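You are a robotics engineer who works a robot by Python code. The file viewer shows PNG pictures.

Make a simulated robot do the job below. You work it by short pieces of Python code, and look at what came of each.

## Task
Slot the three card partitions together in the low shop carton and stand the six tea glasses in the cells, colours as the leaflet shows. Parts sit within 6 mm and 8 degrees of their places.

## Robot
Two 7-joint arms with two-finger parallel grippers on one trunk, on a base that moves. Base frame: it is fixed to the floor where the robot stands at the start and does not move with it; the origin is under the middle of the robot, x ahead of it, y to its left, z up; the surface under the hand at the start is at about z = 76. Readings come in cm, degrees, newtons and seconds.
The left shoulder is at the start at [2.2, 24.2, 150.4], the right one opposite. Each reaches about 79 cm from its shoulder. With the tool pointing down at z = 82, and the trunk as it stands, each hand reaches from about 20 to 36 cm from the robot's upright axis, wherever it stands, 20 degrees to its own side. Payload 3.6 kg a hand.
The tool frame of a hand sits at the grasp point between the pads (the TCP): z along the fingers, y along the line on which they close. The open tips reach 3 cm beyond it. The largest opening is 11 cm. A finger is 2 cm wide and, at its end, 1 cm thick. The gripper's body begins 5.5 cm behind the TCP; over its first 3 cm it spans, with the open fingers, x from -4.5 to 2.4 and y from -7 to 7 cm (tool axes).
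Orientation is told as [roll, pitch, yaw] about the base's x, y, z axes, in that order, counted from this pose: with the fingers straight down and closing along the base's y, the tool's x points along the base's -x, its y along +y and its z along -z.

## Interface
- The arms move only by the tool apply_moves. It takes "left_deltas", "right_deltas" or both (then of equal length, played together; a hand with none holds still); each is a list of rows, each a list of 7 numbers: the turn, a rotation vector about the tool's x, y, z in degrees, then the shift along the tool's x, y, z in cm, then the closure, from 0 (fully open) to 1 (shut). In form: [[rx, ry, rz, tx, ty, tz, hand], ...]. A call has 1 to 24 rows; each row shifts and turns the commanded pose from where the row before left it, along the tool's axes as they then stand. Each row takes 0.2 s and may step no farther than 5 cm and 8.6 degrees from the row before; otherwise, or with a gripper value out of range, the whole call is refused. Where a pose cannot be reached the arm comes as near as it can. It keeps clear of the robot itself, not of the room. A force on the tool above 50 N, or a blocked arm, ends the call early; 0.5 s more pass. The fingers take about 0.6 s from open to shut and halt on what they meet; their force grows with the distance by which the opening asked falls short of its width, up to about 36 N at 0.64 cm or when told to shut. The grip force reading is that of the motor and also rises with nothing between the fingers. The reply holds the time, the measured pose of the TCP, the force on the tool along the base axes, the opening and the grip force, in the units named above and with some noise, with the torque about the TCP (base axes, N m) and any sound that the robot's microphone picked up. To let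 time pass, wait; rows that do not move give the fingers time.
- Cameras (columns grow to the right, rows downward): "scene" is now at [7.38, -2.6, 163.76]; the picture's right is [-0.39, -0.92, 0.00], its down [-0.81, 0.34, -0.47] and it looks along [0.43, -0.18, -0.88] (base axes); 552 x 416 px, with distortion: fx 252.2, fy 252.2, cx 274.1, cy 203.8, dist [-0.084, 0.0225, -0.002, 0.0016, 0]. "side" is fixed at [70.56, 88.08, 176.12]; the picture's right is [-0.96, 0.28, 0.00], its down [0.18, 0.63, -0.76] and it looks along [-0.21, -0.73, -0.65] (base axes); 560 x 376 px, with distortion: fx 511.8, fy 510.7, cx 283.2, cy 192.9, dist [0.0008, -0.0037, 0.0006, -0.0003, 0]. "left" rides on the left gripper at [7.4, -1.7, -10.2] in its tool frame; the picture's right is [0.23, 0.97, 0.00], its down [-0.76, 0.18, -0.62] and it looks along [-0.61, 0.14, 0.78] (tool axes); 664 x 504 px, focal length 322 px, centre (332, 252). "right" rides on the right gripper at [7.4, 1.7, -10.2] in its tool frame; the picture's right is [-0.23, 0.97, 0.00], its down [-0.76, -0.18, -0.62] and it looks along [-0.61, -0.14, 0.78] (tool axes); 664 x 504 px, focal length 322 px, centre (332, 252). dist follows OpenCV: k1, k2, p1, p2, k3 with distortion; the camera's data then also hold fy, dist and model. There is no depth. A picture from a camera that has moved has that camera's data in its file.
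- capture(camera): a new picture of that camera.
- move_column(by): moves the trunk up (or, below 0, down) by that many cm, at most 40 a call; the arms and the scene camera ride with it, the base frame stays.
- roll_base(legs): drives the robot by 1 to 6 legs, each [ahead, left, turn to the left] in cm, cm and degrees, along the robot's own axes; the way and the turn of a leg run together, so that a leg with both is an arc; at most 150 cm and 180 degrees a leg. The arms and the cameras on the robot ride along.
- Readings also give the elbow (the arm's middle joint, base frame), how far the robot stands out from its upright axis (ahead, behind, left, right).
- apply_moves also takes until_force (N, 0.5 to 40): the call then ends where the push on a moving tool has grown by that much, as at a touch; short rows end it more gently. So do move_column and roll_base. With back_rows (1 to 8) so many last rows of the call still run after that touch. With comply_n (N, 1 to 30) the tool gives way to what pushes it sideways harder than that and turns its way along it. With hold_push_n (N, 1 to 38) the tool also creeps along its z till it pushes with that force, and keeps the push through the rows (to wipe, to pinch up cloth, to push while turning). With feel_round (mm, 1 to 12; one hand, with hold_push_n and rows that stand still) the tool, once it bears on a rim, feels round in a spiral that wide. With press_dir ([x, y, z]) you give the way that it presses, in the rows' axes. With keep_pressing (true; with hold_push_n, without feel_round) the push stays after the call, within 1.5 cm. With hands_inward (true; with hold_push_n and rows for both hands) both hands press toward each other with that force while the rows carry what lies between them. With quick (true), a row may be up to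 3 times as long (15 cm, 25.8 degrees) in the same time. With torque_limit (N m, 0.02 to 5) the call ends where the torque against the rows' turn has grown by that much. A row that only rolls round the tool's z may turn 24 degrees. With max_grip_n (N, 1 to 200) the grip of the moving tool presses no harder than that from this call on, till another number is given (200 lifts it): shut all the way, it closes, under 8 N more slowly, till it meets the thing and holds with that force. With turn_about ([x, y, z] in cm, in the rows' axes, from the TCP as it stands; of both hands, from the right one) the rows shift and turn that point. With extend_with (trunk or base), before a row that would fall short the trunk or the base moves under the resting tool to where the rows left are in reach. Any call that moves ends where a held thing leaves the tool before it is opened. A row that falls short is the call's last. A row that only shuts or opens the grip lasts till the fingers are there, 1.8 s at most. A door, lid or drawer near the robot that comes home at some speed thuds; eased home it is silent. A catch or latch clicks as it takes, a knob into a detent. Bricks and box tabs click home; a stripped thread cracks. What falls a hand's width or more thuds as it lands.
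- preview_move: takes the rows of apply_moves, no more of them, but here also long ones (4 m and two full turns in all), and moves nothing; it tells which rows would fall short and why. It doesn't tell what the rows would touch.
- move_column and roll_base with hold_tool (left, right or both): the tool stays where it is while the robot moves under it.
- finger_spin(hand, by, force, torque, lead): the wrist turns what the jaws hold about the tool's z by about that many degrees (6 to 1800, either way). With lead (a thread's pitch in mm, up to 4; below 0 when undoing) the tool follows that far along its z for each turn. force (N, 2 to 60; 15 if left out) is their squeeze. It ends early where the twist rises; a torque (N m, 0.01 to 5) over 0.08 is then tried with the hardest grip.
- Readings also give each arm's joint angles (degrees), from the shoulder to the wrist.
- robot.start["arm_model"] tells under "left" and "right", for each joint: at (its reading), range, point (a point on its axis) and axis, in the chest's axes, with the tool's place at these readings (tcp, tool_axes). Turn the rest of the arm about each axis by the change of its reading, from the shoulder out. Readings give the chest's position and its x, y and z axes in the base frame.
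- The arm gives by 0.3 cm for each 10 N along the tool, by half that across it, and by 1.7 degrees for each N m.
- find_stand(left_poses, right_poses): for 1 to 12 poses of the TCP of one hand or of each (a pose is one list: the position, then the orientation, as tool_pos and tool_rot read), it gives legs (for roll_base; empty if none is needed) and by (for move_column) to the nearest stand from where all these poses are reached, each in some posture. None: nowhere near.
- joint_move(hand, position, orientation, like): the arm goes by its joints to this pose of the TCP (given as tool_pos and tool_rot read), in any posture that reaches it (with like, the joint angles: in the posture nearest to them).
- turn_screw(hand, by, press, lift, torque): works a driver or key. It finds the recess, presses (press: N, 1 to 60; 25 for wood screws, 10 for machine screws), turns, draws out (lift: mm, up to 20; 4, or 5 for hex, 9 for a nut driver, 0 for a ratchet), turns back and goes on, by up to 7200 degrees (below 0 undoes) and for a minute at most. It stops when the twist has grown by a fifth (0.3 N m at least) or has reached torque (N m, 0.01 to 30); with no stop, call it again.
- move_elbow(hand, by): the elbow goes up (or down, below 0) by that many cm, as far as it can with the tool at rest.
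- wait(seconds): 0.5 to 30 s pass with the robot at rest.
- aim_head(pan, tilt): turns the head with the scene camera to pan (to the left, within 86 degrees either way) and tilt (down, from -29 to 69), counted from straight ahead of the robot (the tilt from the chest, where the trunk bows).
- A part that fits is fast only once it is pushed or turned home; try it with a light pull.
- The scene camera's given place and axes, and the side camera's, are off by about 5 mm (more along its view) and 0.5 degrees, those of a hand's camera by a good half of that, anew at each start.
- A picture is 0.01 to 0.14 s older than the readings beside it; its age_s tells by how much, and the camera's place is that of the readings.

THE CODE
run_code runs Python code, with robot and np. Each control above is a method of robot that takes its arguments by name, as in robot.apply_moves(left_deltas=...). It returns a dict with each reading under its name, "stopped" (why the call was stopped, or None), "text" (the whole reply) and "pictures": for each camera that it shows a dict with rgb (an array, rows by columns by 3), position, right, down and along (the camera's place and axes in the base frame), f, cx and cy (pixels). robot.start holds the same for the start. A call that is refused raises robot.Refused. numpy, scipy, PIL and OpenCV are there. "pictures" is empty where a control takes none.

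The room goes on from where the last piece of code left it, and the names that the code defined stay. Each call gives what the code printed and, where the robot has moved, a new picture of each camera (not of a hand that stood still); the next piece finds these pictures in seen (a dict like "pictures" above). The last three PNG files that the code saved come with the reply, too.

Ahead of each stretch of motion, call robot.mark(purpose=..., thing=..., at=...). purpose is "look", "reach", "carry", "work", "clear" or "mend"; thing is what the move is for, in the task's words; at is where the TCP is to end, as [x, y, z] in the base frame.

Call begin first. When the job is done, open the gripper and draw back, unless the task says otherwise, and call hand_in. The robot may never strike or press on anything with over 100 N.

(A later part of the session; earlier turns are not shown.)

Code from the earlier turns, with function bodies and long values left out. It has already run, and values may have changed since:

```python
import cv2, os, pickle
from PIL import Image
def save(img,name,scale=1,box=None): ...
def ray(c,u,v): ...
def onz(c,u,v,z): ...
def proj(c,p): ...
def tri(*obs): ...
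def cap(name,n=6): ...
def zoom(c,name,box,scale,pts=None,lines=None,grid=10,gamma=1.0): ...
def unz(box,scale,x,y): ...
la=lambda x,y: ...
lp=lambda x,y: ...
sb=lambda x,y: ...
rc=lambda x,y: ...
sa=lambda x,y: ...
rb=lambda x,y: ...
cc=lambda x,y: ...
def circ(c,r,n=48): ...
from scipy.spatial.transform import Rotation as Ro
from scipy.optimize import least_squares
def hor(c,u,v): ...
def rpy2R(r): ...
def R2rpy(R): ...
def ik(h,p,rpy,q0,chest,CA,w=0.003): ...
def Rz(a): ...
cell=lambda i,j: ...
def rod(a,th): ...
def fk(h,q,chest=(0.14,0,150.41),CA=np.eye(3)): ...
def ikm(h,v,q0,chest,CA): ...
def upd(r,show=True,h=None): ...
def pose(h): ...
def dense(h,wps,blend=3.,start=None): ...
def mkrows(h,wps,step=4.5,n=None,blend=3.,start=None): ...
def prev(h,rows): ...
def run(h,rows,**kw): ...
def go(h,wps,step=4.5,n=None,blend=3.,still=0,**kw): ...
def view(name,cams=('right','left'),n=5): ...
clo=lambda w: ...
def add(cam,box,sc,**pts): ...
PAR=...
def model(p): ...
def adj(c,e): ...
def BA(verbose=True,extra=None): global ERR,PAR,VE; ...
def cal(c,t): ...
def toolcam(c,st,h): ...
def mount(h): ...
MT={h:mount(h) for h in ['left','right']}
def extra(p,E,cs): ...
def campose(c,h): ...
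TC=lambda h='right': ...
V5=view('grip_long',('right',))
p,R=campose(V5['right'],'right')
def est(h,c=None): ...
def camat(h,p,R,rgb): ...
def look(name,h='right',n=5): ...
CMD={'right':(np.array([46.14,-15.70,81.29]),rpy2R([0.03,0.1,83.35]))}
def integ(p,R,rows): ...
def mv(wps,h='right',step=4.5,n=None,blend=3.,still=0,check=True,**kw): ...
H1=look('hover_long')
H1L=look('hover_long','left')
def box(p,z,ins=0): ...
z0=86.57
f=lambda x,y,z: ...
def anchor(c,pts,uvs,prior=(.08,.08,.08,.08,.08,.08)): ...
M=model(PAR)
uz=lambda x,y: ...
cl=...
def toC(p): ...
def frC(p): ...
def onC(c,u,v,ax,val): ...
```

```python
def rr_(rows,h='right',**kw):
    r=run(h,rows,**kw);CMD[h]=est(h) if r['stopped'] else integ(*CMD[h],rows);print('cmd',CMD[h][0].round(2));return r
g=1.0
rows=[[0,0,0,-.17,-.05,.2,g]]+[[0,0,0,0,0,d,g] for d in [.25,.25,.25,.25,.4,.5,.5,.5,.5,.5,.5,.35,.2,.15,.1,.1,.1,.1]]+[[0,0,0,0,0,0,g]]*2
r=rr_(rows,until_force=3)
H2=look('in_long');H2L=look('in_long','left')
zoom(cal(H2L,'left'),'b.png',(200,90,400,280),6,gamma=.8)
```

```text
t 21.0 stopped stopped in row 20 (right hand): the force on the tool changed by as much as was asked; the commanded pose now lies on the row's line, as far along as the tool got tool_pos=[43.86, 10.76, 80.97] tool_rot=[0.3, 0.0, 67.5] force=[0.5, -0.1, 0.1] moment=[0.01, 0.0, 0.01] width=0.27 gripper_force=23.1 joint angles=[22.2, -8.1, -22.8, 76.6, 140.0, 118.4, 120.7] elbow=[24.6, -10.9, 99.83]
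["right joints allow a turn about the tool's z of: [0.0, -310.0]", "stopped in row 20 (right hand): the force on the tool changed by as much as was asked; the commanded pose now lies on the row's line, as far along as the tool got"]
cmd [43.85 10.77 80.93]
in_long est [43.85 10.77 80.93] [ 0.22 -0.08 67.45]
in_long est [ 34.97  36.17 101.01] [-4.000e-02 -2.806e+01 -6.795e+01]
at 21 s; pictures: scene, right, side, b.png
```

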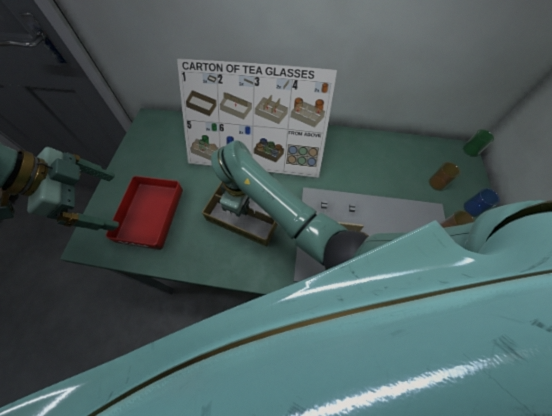

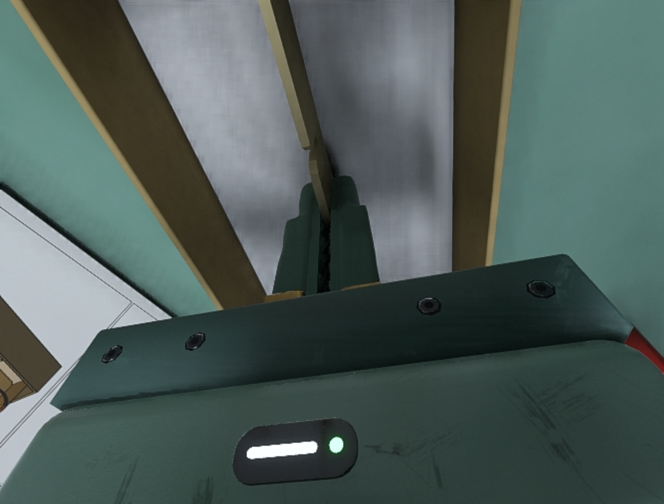

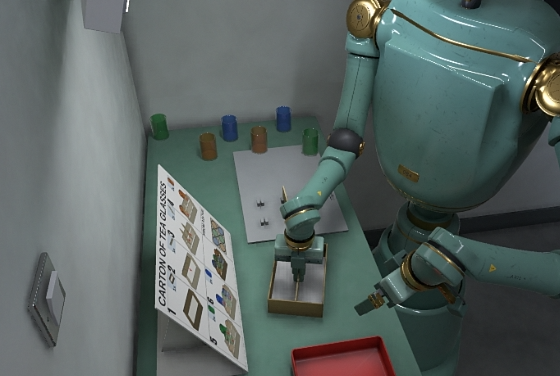

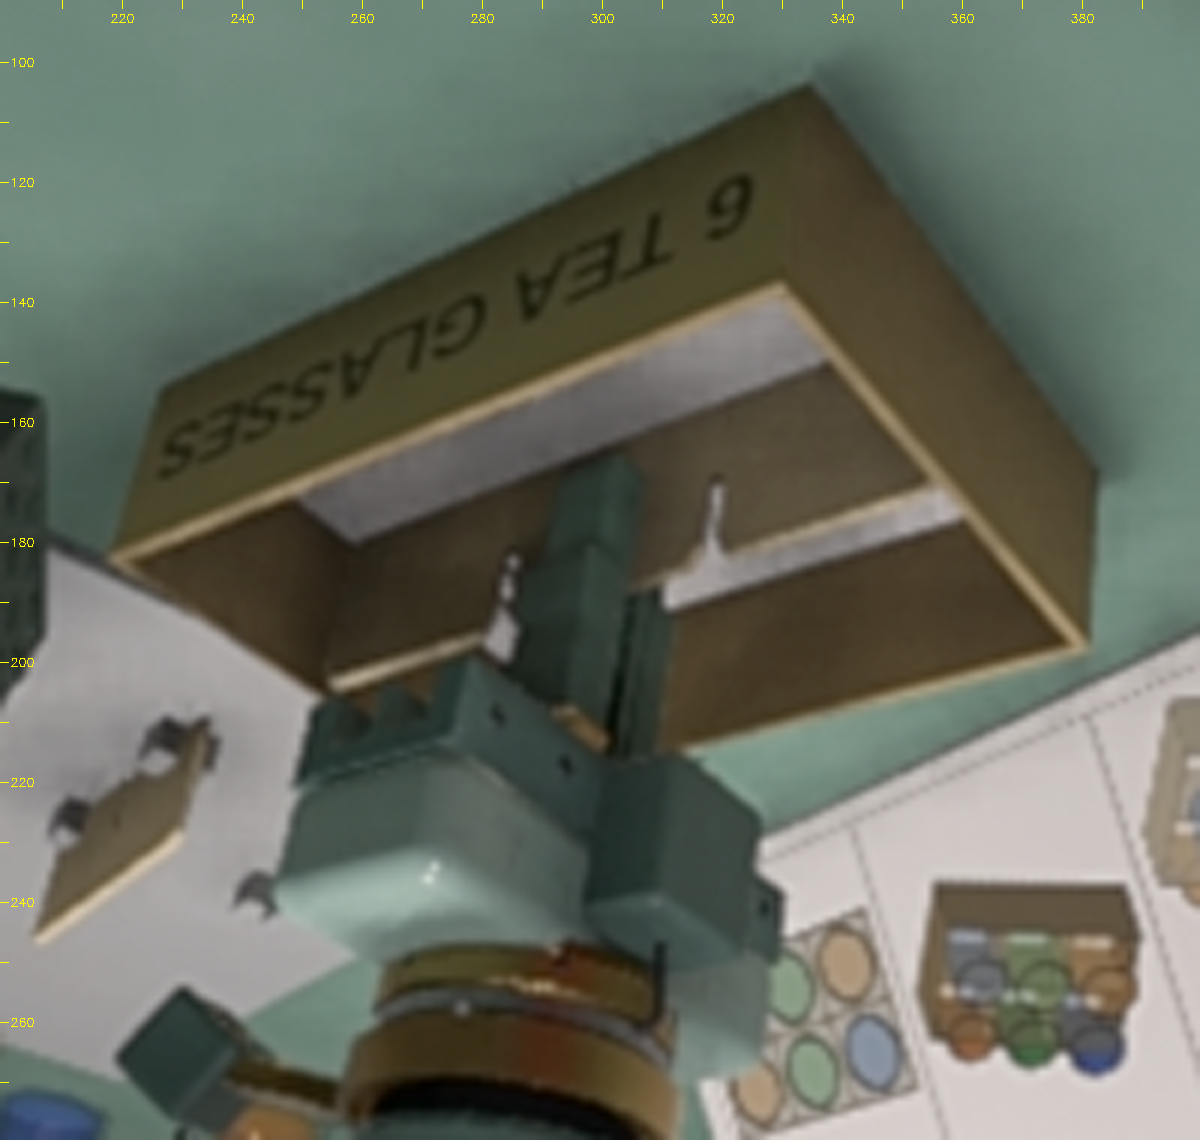

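```python
from scipy.ndimage import map_coordinates, gaussian_filter
def rect(c,o,ex,ey,xr,yr,res=.025,gamma=.7):
    xs=np.arange(xr[0],xr[1],res*np.sign(xr[1]-xr[0]));ys=np.arange(yr[0],yr[1],res*np.sign(yr[1]-yr[0]))
    X,Y=np.meshgrid(xs,ys);Pp=np.array(o)+X[...,None]*np.array(ex)+Y[...,None]*np.array(ey)
    uv=proj(c,Pp.reshape(-1,3)).reshape(*X.shape,2).astype(np.float32)
    im=cv2.remap(c['rgb'],uv[...,0],uv[...,1],cv2.INTER_CUBIC)
    return (255*(im/255.)**gamma).astype(np.uint8),xs,ys
def ticks(im,xs,ys,gx=(),gy=(),circs=()):
    im=im.copy();X=lambda x:int(round((x-xs[0])/(xs[1]-xs[0])));Y=lambda y:int(round((y-ys[0])/(ys[1]-ys[0])))
    for x in range(int(np.ceil(min(xs))),int(max(xs))+1):
        cv2.line(im,(X(x),0),(X(x),8),(255,255,0),1);cv2.putText(im,str(x),(X(x)-8,22),0,.4,(255,255,0),1)
    for y in range(int(np.ceil(min(ys))),int(max(ys))+1):
        cv2.line(im,(0,Y(y)),(8,Y(y)),(255,255,0),1);cv2.putText(im,str(y),(10,Y(y)+4),0,.4,(255,255,0),1)
    for x in gx: im[::4,X(x)]=(255,0,0)
    for y in gy: im[Y(y),::4]=(255,0,0)
    for x,y,r_ in circs:
        for t in np.linspace(0,2*np.pi,90): cv2.circle(im,(X(x+r_*np.cos(t)),Y(y+r_*np.sin(t))),1,(255,0,0),-1)
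    return im
def toolrect(c,zt,name,xr=(-8,8),yr=(10,-10),res=.02,**kw):
    t=TC();t['rgb']=c['rgb'];im,xs,ys=rect(t,[0,0,zt],[0,1,0],[1,0,0],xr,yr,res)
    Image.fromarray(ticks(im,xs,ys,**kw)).save(name);return im,xs,ys
im,xs,ys=toolrect(H2,80.93-81.0,'a.png',gx=(-6.41,-6.11,0,6.11,6.41),yr=(9,-5))
for y in (5,2,-1):
    row=im[np.argmin(abs(ys-y))].astype(float)[:,0];gq=np.gradient(row)
    for a,b in[(-7,-5.5),(5.5,7)]:
        m=(xs>a)&(xs<b);print(y,xs[m][gq[m].argmax()].round(2),xs[m][gq[m].argmin()].round(2),end=' | ')
    print()
```

```text
5 -6.5 -6.22 | 5 6.24 6.5 | 
2 -6.58 -6.22 | 2 6.2 6.48 | 
-1 -6.58 -6.22 | -1 6.18 6.46 |
at 21 s; pictures: a.png
```

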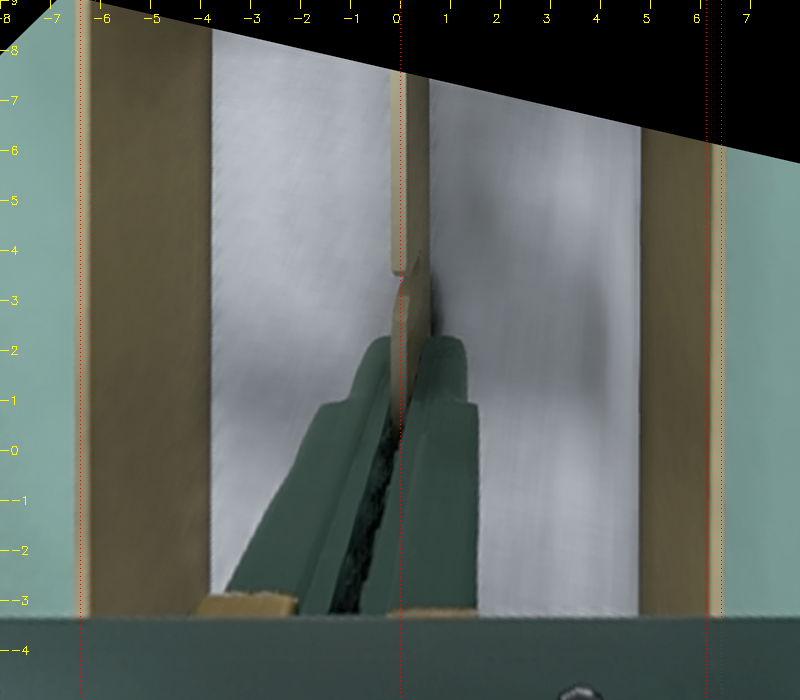

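```python
robot.mark(purpose='clear',thing='long card partition',at=[43.85,10.77,86.5])
r=rr_([[0,0,0,0,0,0,clo(1.3)],[0,0,0,0,0,0,clo(2.6)]])
H3=look('rel_long')
im,xs,ys=toolrect(H3,80.93-81.0,'a.png',gx=(-6.41,-6.11,0,6.11,6.41),yr=(9,-5))
```

```text
t 22.1 stopped None tool_pos=[43.85, 10.75, 80.95] tool_rot=[0.3, 0.1, 67.5] force=[0.1, -0.7, 0.1] moment=[0.02, 0.05, 0.0] width=2.54 gripper_force=0.2 joint angles=[22.2, -8.1, -22.7, 76.5, 139.9, 118.4, 120.7] elbow=[24.6, -10.9, 99.83]
["right joints allow a turn about the tool's z of: [0.0, -310.0]"]
cmd [43.85 10.77 80.93]
rel_long est [43.84 10.76 80.91] [ 0.24 -0.   67.44]
at 22 s; pictures: scene, right, side, a.png
```

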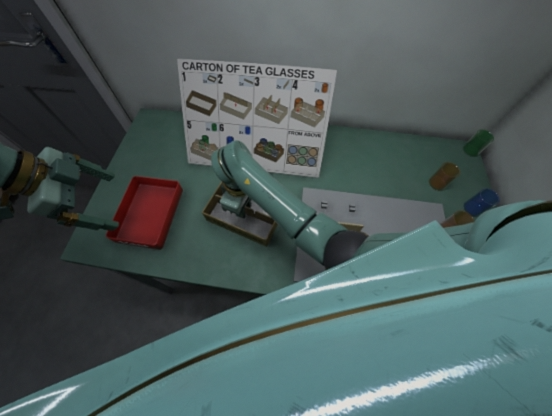

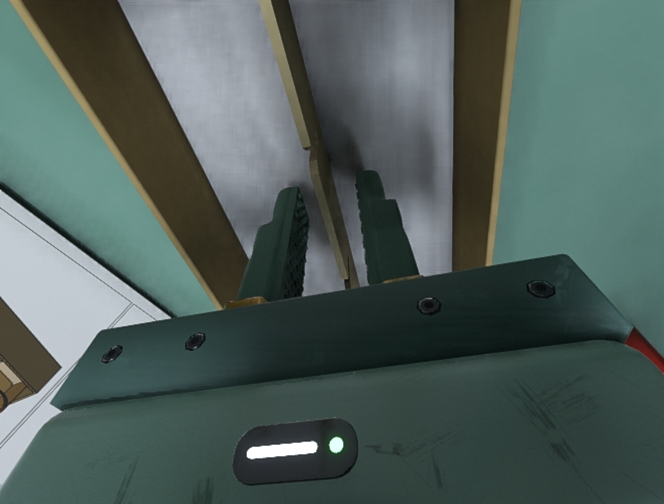

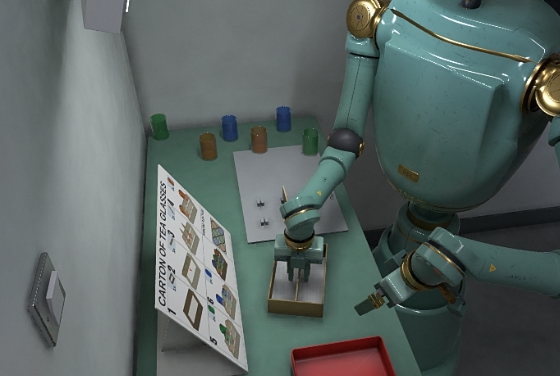

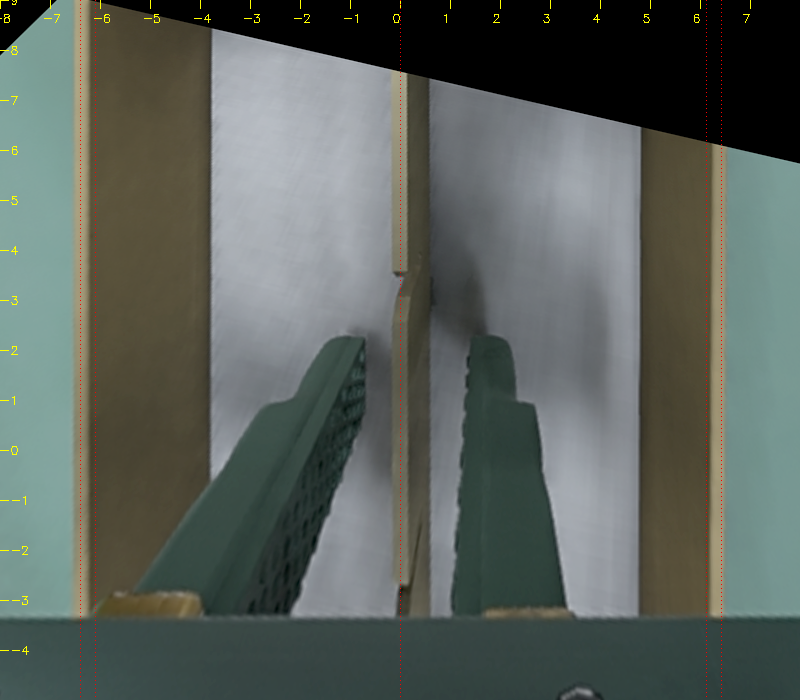

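```python
dl=Rz(-6.6)@[0,1,0]
gA=np.array([39.19,-14.88,81.25])+2.0*dl
robot.mark(purpose='reach',thing='first short card partition',at=gA.round(2).tolist())
p0=CMD['right'][0]
r=mv([([p0[0],p0[1],86.8],None),([gA[0],gA[1],86.8],[0,0,83.4],clo(3.0)),(gA,None)],step=3.6,blend=2.4)
H4=look('at_A')
im,xs,ys=toolrect(H4,0.0,'a.png',gx=(0,7.0),gy=(2,),xr=(-3,9),yr=(9,-5))
t=TC();t['rgb']=H4['rgb']
im,xs,ys=rect(t,[0,6.85,0],[1,0,0],[0,0,1],(8,-6),(-1,6),.015);Image.fromarray(ticks(im,xs,ys)).save('b.png')
```

```text
t 24.9 stopped None tool_pos=[39.37, -12.9, 81.22] tool_rot=[0.0, 0.0, 83.5] force=[0.3, 0.3, 0.3] moment=[-0.02, 0.0, -0.03] width=2.86 gripper_force=0.0 joint angles=[-8.6, 11.9, -4.0, 114.7, 146.8, 125.3, 85.1] elbow=[14.79, -28.13, 97.57]
["right joints allow a turn about the tool's z of: [50.0, -280.0]"]
12 rows; cmd [ 39.42 -12.89  81.25]
at_A est [ 39.29 -12.93  81.18] [ 0.00e+00 -2.00e-02  8.35e+01]
at 25 s; pictures: scene, right, side, a.png, b.png
```

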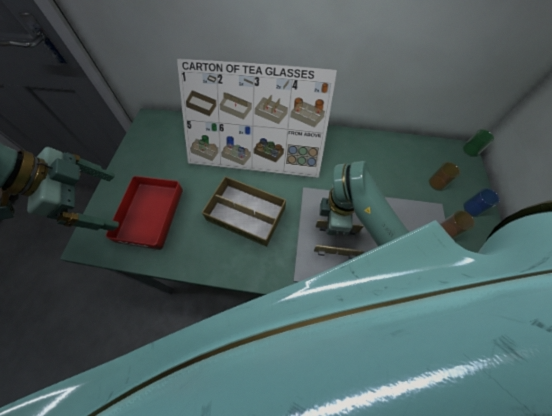

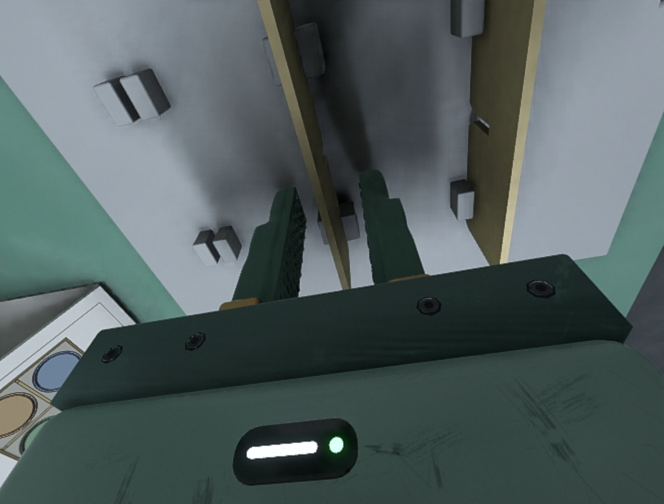

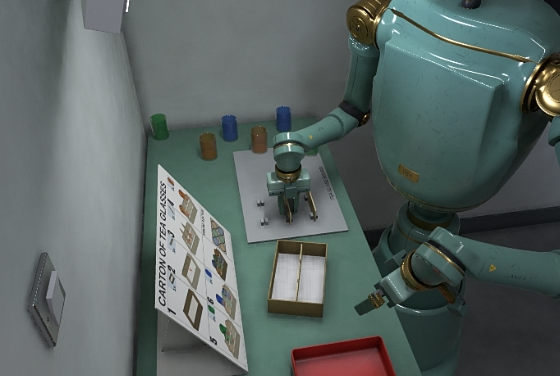

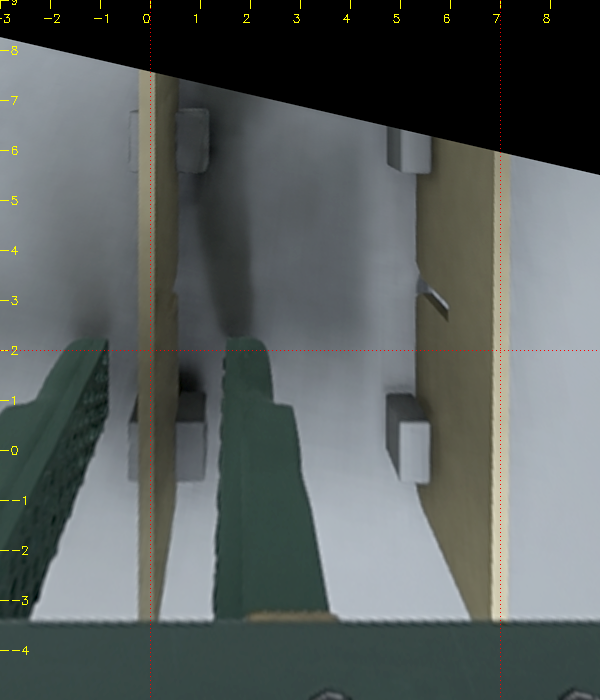

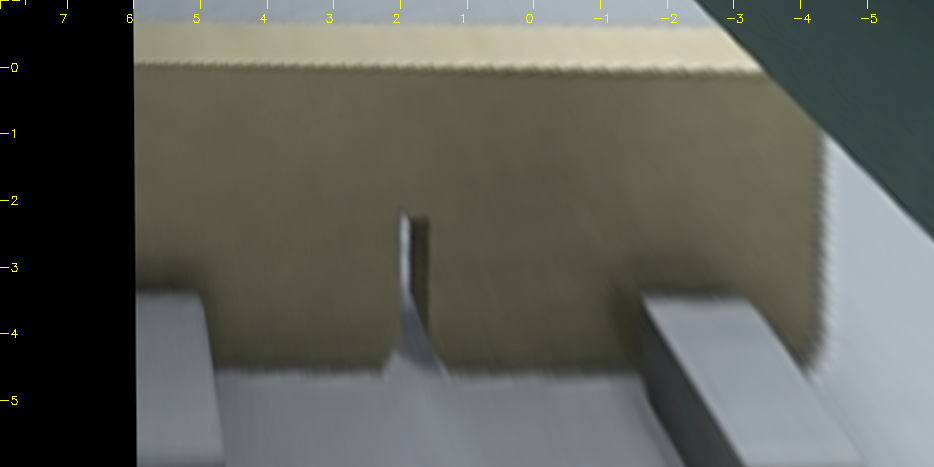

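```python
r=rr_([[0,0,0,0,-.06,0,clo(1.6)],[0,0,0,0,0,0,1.0]])
H5=look('grip_A')
CC=np.array([43.8,10.7,0]);CY=-22.6
U3=Rz(CY)[:,1];W3=Rz(CY)[:,0];Z3=np.array([0,0,1.])
tA=CC+3.13*U3-1.9*W3
robot.mark(purpose='carry',thing='first short card partition',at=(tA+80.9*Z3).round(2).tolist())
p0=CMD['right'][0]
r=mv([([p0[0],p0[1],87.6],None),(tA+87.6*Z3,[0,0,180+CY]),(tA+86.1*Z3,None)],step=4.2,blend=2.2)
if r:
    H6=look('hover_A');H6L=look('hover_A','left')
    im,xs,ys=toolrect(H6,5.1,'a.png',gx=(0,),xr=(-8,9),yr=(10,-6),res=.015)
    zoom(cal(H6L,'left'),'b.png',(200,90,400,280),6,gamma=.8)
```

```text
t 26.3 stopped None tool_pos=[39.59, -12.82, 81.3] tool_rot=[0.0, 0.0, 83.5] force=[0.1, 0.2, -0.1] moment=[0.0, 0.01, -0.02] width=0.24 gripper_force=30.5 joint angles=[-8.3, 12.0, -4.1, 114.6, 146.7, 125.6, 85.1] elbow=[14.78, -27.92, 97.53]
["right joints allow a turn about the tool's z of: [50.0, -280.0]"]
cmd [ 39.48 -12.9   81.25]
grip_A est [ 39.48 -12.8   81.25] [-0.000e+00  2.000e-02  8.351e+01]
t 29.7 stopped None tool_pos=[43.33, 14.23, 86.16] tool_rot=[0.2, 0.1, 157.7] force=[-0.3, 0.0, 0.4] moment=[0.0, -0.02, 0.02] width=0.26 gripper_force=22.4 joint angles=[29.7, -6.2, -33.0, 78.7, 141.9, 129.9, 33.9] elbow=[27.95, -9.85, 101.54]
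["right joints allow a turn about the tool's z of: [20.0, -220.0]"]
14 rows; cmd [43.25 14.32 86.1 ]
hover_A est [43.22 14.25 86.04] [1.5000e-01 4.0000e-02 1.5769e+02]
hover_A est [ 34.97  36.17 101.02] [-3.000e-02 -2.805e+01 -6.795e+01]
at 30 s; pictures: scene, right, side, a.png, b.png
```

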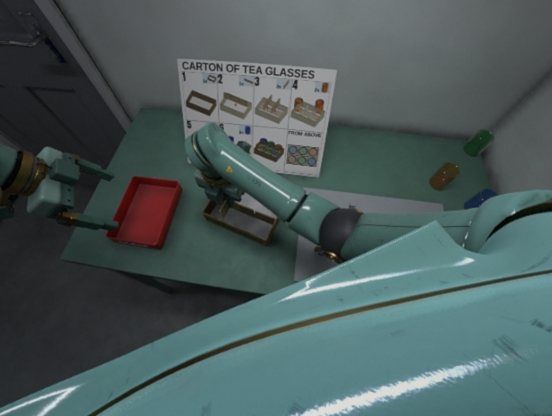

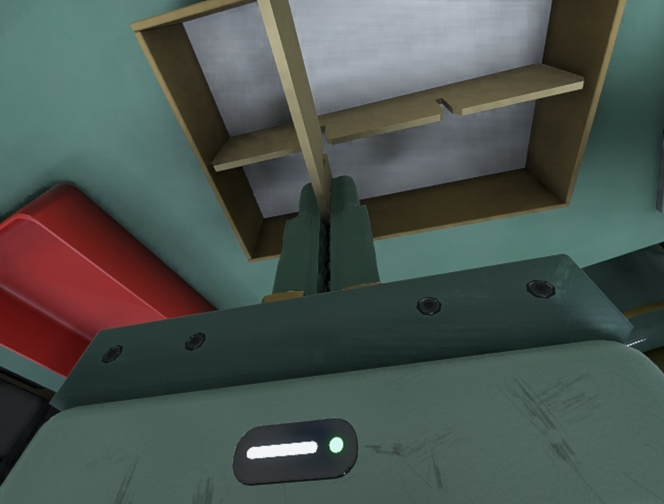

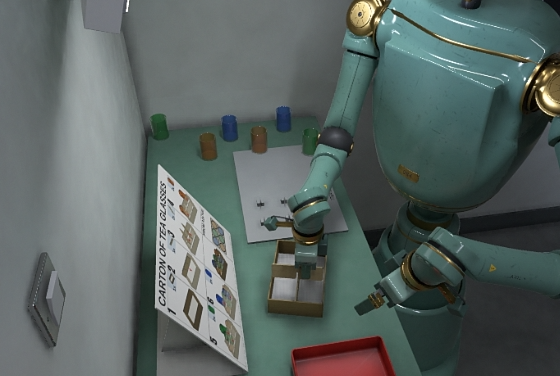

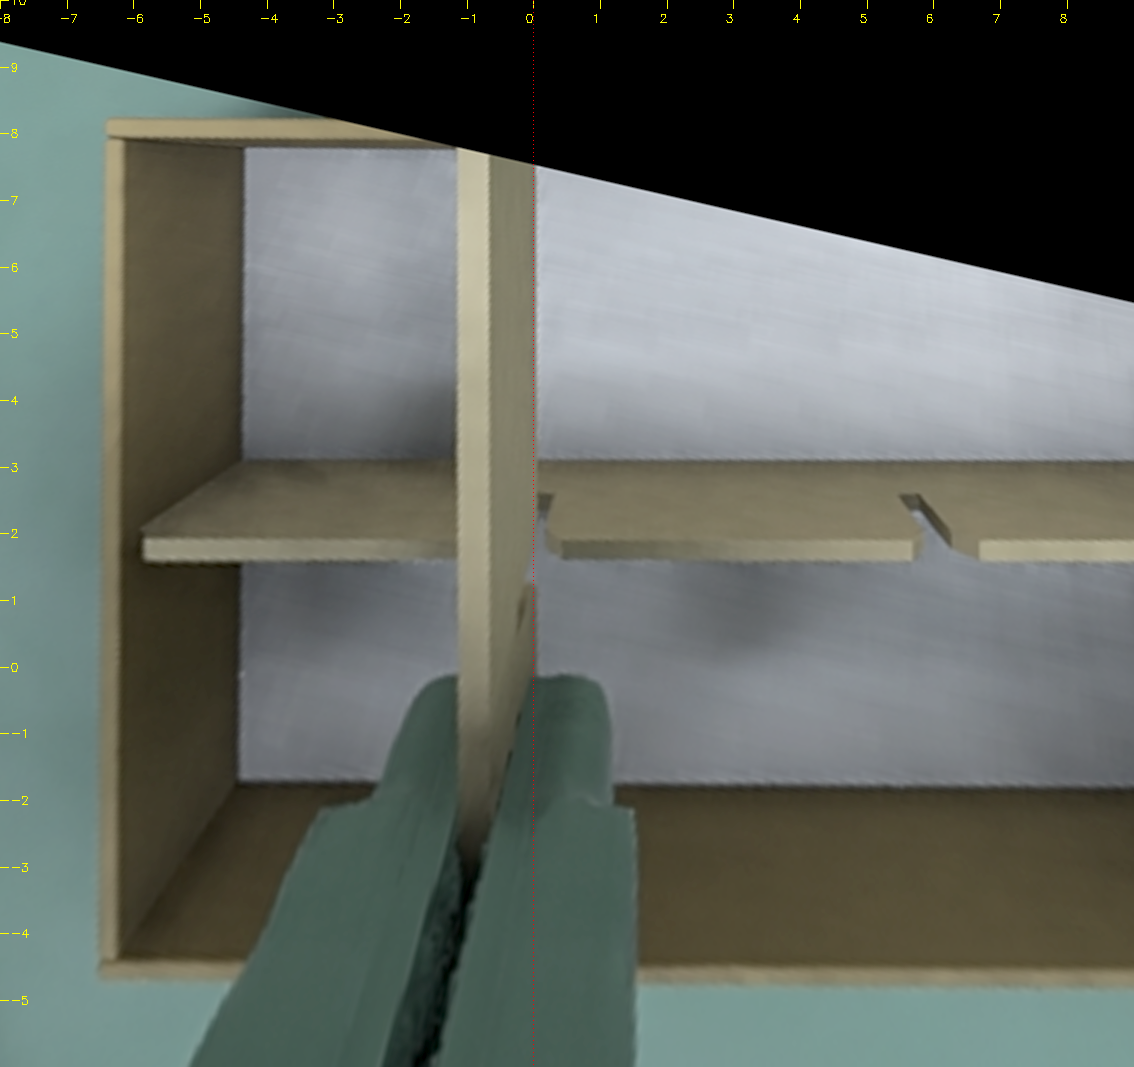

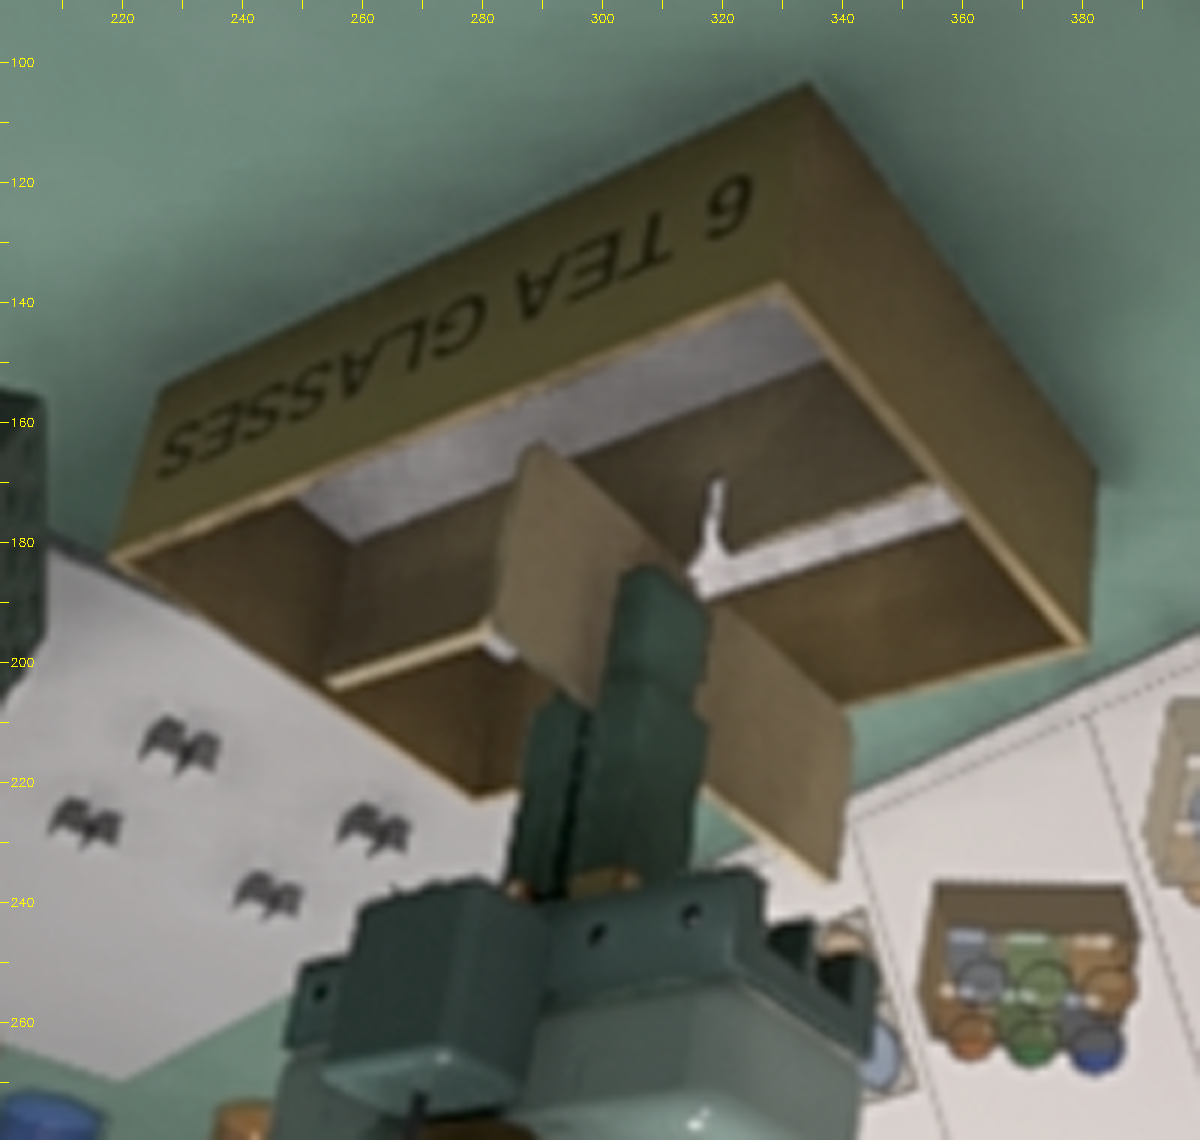

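```python
print(TC()['position'])
im,xs,ys=toolrect(H6,4.6,'a.png',xr=(-2,2),yr=(4,-1),res=.005)
cl=anchor(cal(H6L,'left'),[M[k] for k in['tFR','tFL','tBL','gFL','gFR','gBL','tBR']],np.array([uz(108,556),uz(781,280),uz(1089,647),uz(809,80),uz(162,388),uz(1098,471),uz(473,803)]))
for n,xy,w in [('front end far face',(511,480),3.13-.15),('front end far face',(489,610),3.13-.15),('back end near face',(853,740),3.28),('back end near face',(842,850),3.28)]: print(n,onC(cl,*uz(*xy),1,w))
print('slot',onC(cl,*uz(713,520),0,0))
```

```text
[  7.26938166   1.69593103 -10.7568473 ]
anchor [-0.1  -0.03 -0.03 -0.03 -0.05 -0.02] [ 0.2 -0.3 -0.2 -0.3 -0.1 -0.1 -0.   0.1 -0.2 -0.   0.   0.3  0.3  0.5]
front end far face [-5.85  2.98 82.83]
front end far face [-5.72  2.98 85.85]
back end near face [ 6.37  3.28 81.98]
back end near face [ 6.43  3.28 85.02]
slot [ 0.    3.26 79.78]
at 30 s; pictures: a.png
```

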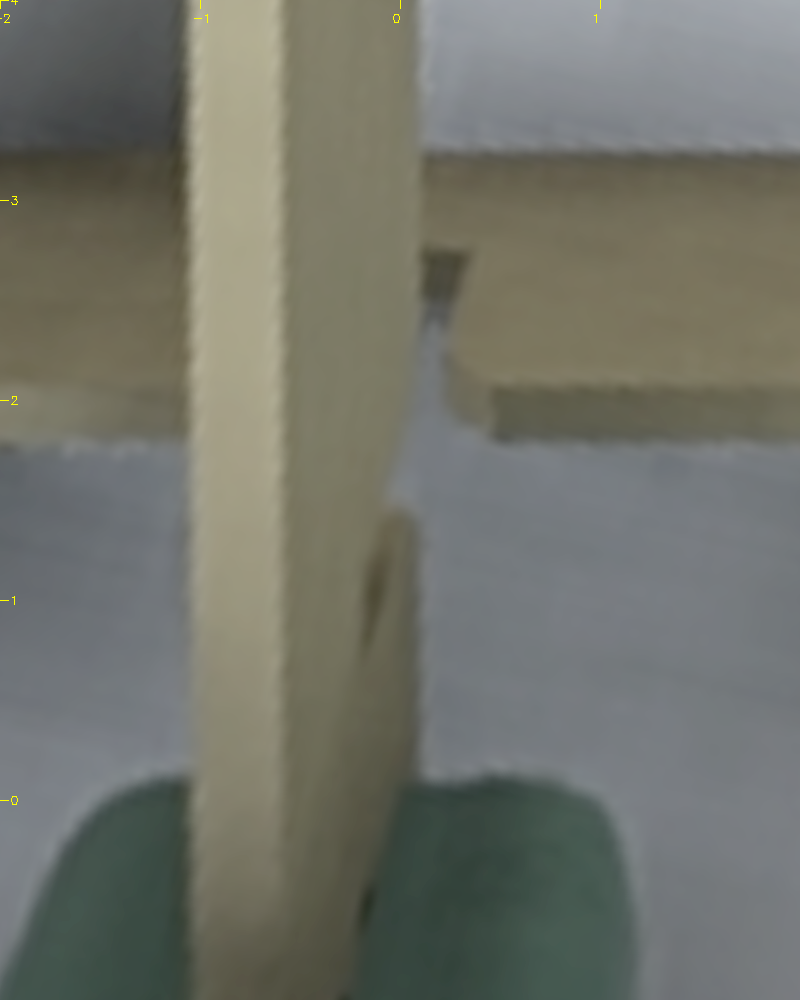

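```python
rows=[[0,0,.2,-.17,.02,.15,g]]+[[0,0,0,0,0,d,g] for d in [.2,.2,.2,.2,.25,.3,.45,.5,.5,.5,.5,.45,.3,.2,.15,.1,.1,.1]]+[[0,0,0,0,0,0,g]]*2
print(sum(r_[5] for r_ in rows))
r=rr_(rows,until_force=4)
H7=look('in_A');H7L=look('in_A','left')
im,xs,ys=toolrect(H7,-.1,'a.png',gx=(0,),xr=(-8,9),yr=(9,-5),res=.015)
zoom(cal(H7L,'left'),'b.png',(200,90,400,280),6,gamma=.8)
```

```text
5.35
t 34.1 stopped None tool_pos=[42.97, 14.33, 80.73] tool_rot=[0.1, 0.0, 157.2] force=[1.1, -0.8, 1.0] moment=[0.0, 0.04, 0.0] width=0.26 gripper_force=21.8 joint angles=[26.3, -10.5, -27.2, 69.3, 143.0, 114.8, 38.0] elbow=[25.83, -8.72, 100.98]
["right joints allow a turn about the tool's z of: [0.0, -220.0]"]
cmd [43.08 14.37 80.75]
in_A est [42.93 14.29 80.71] [7.0000e-02 1.0000e-01 1.5716e+02]
in_A est [ 34.97  36.17 101.01] [-4.000e-02 -2.805e+01 -6.795e+01]
at 34 s; pictures: scene, right, side, a.png, b.png
```

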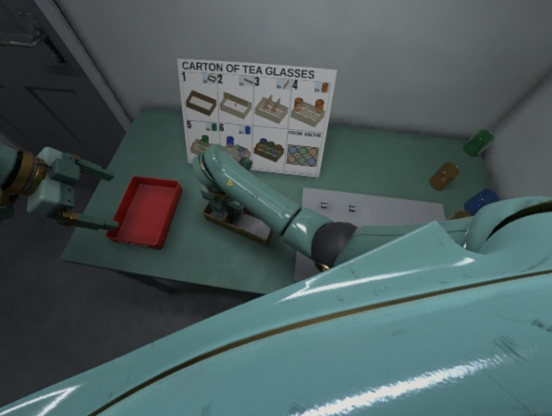

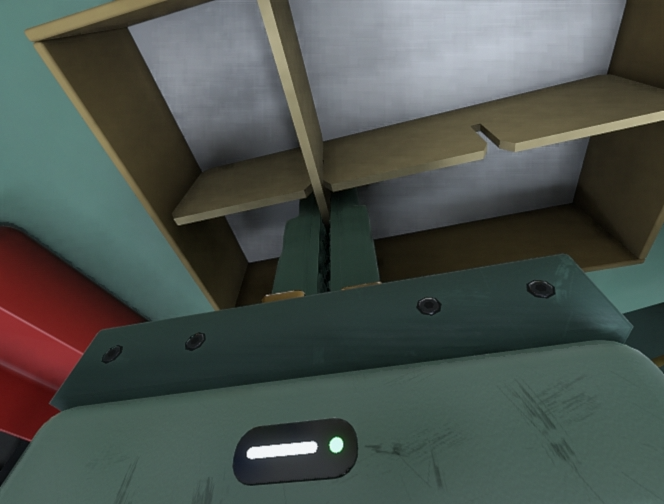

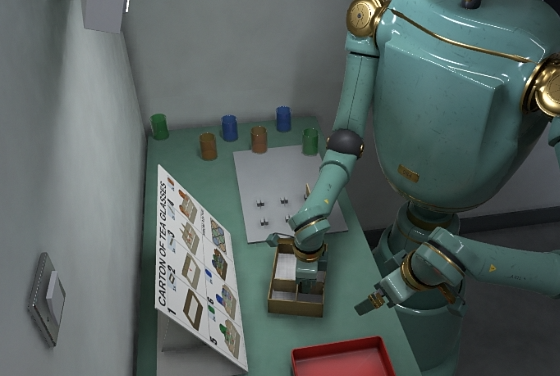

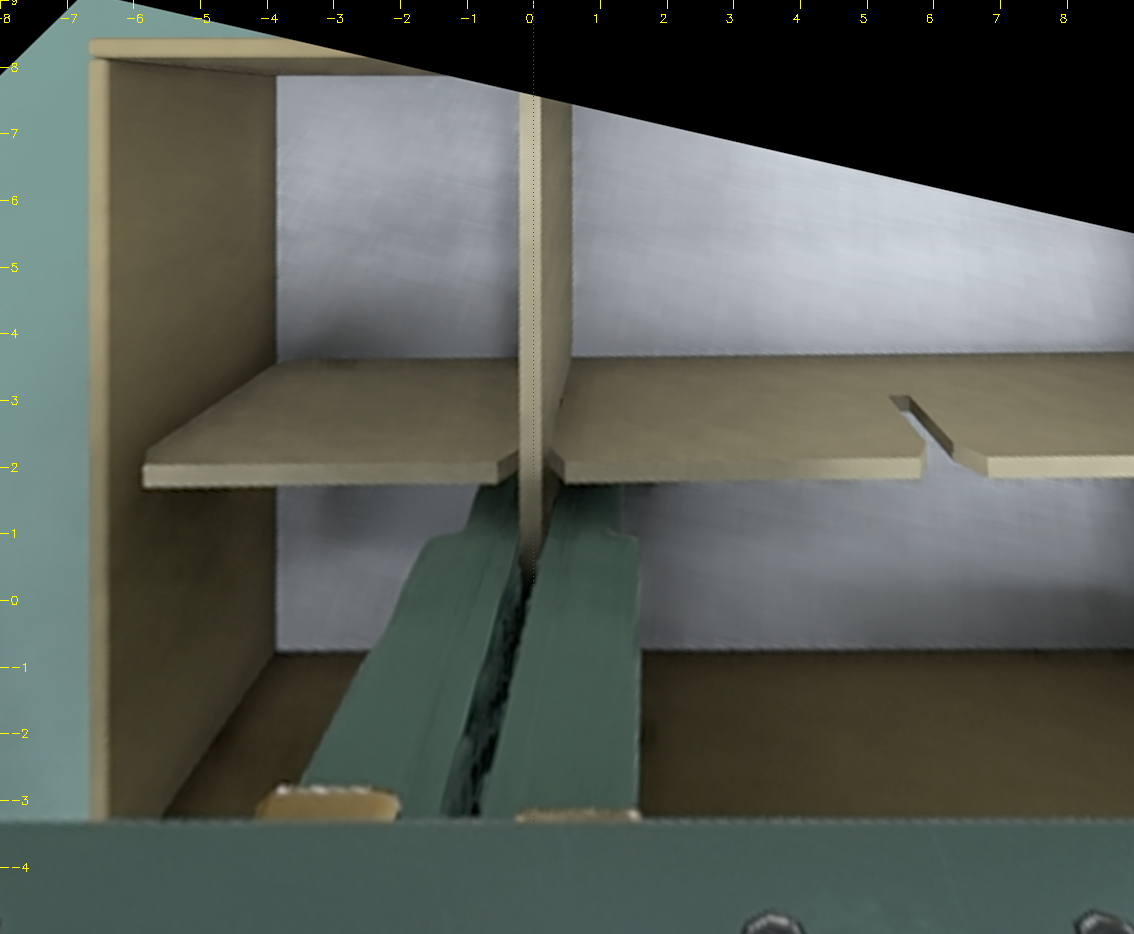

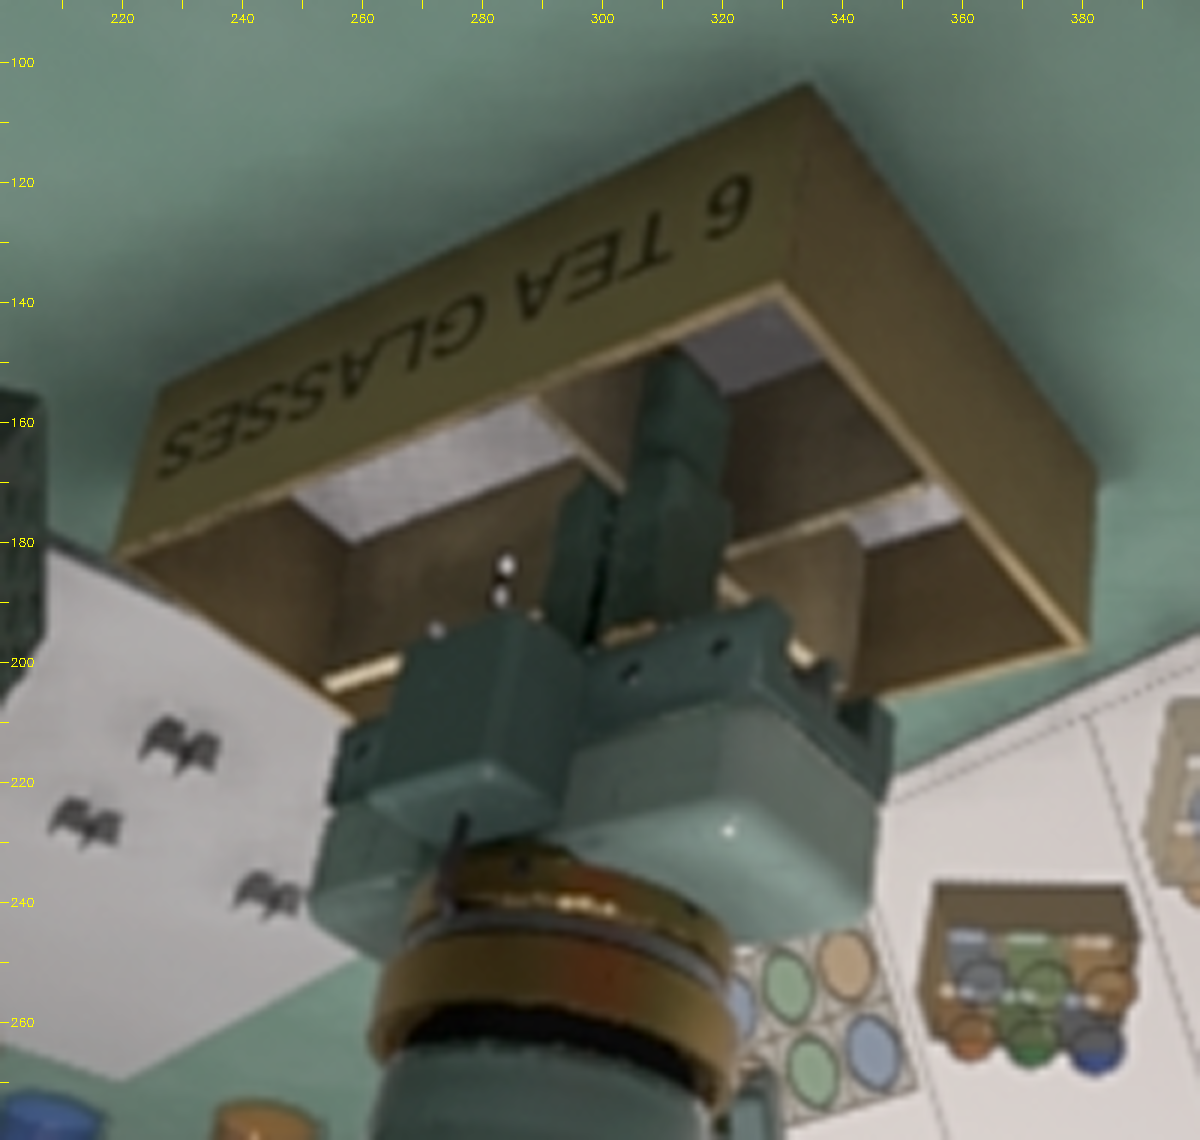

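```python
robot.mark(purpose='work',thing='first short card partition',at=[43.0,14.3,80.6])
r=rr_([[0,0,0,0,0,.08,g]]*2+[[0,0,0,0,0,0,g]]*2,until_force=5)
```

```text
t 35.2 stopped stopped in row 3 (right hand): the force on the tool changed by as much as was asked; the commanded pose now lies on the row's line, as far along as the tool got tool_pos=[42.99, 14.36, 80.73] tool_rot=[0.2, 0.0, 157.2] force=[-0.2, 0.2, 1.4] moment=[-0.02, -0.06, -0.03] width=0.26 gripper_force=22.2 joint angles=[26.4, -10.6, -27.1, 69.1, 143.0, 114.8, 37.9] elbow=[25.73, -8.67, 101.09]
["right joints allow a turn about the tool's z of: [0.0, -220.0]", "stopped in row 3 (right hand): the force on the tool changed by as much as was asked; the commanded pose now lies on the row's line, as far along as the tool got"]
cmd [42.95 14.32 80.71]
at 35 s; pictures: scene, side
```

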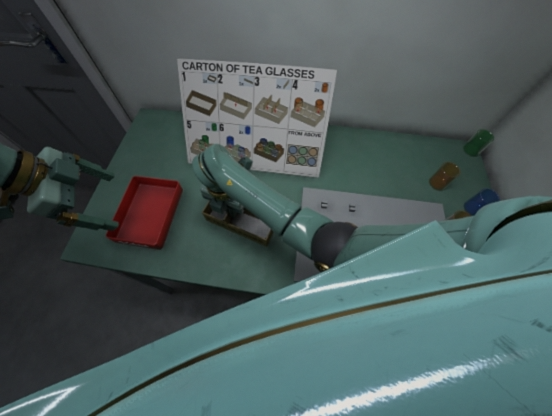

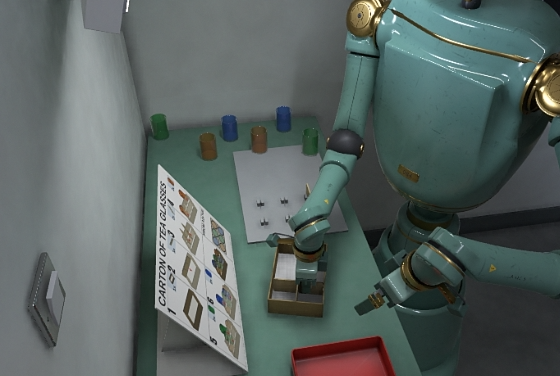

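```python
robot.mark(purpose='clear',thing='first short card partition',at=[42.95,14.32,86.5])
r=rr_([[0,0,0,0,0,0,clo(2.6)]])
gB=np.array([32.42,-11.85,81.25])
robot.mark(purpose='reach',thing='second short card partition',at=gB.round(2).tolist())
p0=CMD['right'][0]
r=mv([([p0[0],p0[1],86.6],None),([gB[0],gB[1],86.6],[0,0,83.4],clo(3.0)),(gB,None)],step=4.2,blend=2.2)
if r:
    H8=look('at_B');H8L=look('at_B','left')
    im,xs,ys=toolrect(H8,0.0,'a.png',gx=(0,),gy=(2,),xr=(-3,4),yr=(9,-5),res=.0125)
    zoom(cal(H8L,'left'),'b.png',(200,90,400,280),6,gamma=.8)
```

```text
t 35.7 stopped None tool_pos=[43.08, 14.25, 80.64] tool_rot=[0.2, 0.0, 157.1] force=[-0.2, 0.2, 0.8] moment=[0.03, -0.02, 0.01] width=2.58 gripper_force=0.0 joint angles=[26.5, -10.7, -27.1, 68.9, 143.0, 114.7, 38.0] elbow=[25.73, -8.67, 101.09]
["right joints allow a turn about the tool's z of: [0.0, -220.0]"]
cmd [42.95 14.32 80.71]
t 39.2 stopped None tool_pos=[32.46, -12.02, 81.41] tool_rot=[0.1, 0.2, 83.4] force=[0.2, 1.1, 0.7] moment=[0.0, -0.03, 0.0] width=2.84 gripper_force=0.0 joint angles=[-19.9, -3.1, -0.8, 124.0, 133.2, 124.3, 76.1] elbow=[6.02, -23.41, 98.49]
["right joints allow a turn about the tool's z of: [0.0, -290.0]"]
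15 rows; cmd [ 32.42 -11.85  81.25]
at_B est [ 32.4  -12.    81.37] [ 0.09  0.25 83.35]
at_B est [ 34.96  36.16 101.02] [-3.000e-02 -2.805e+01 -6.795e+01]
at 39 s; pictures: scene, right, side, a.png, b.png
```

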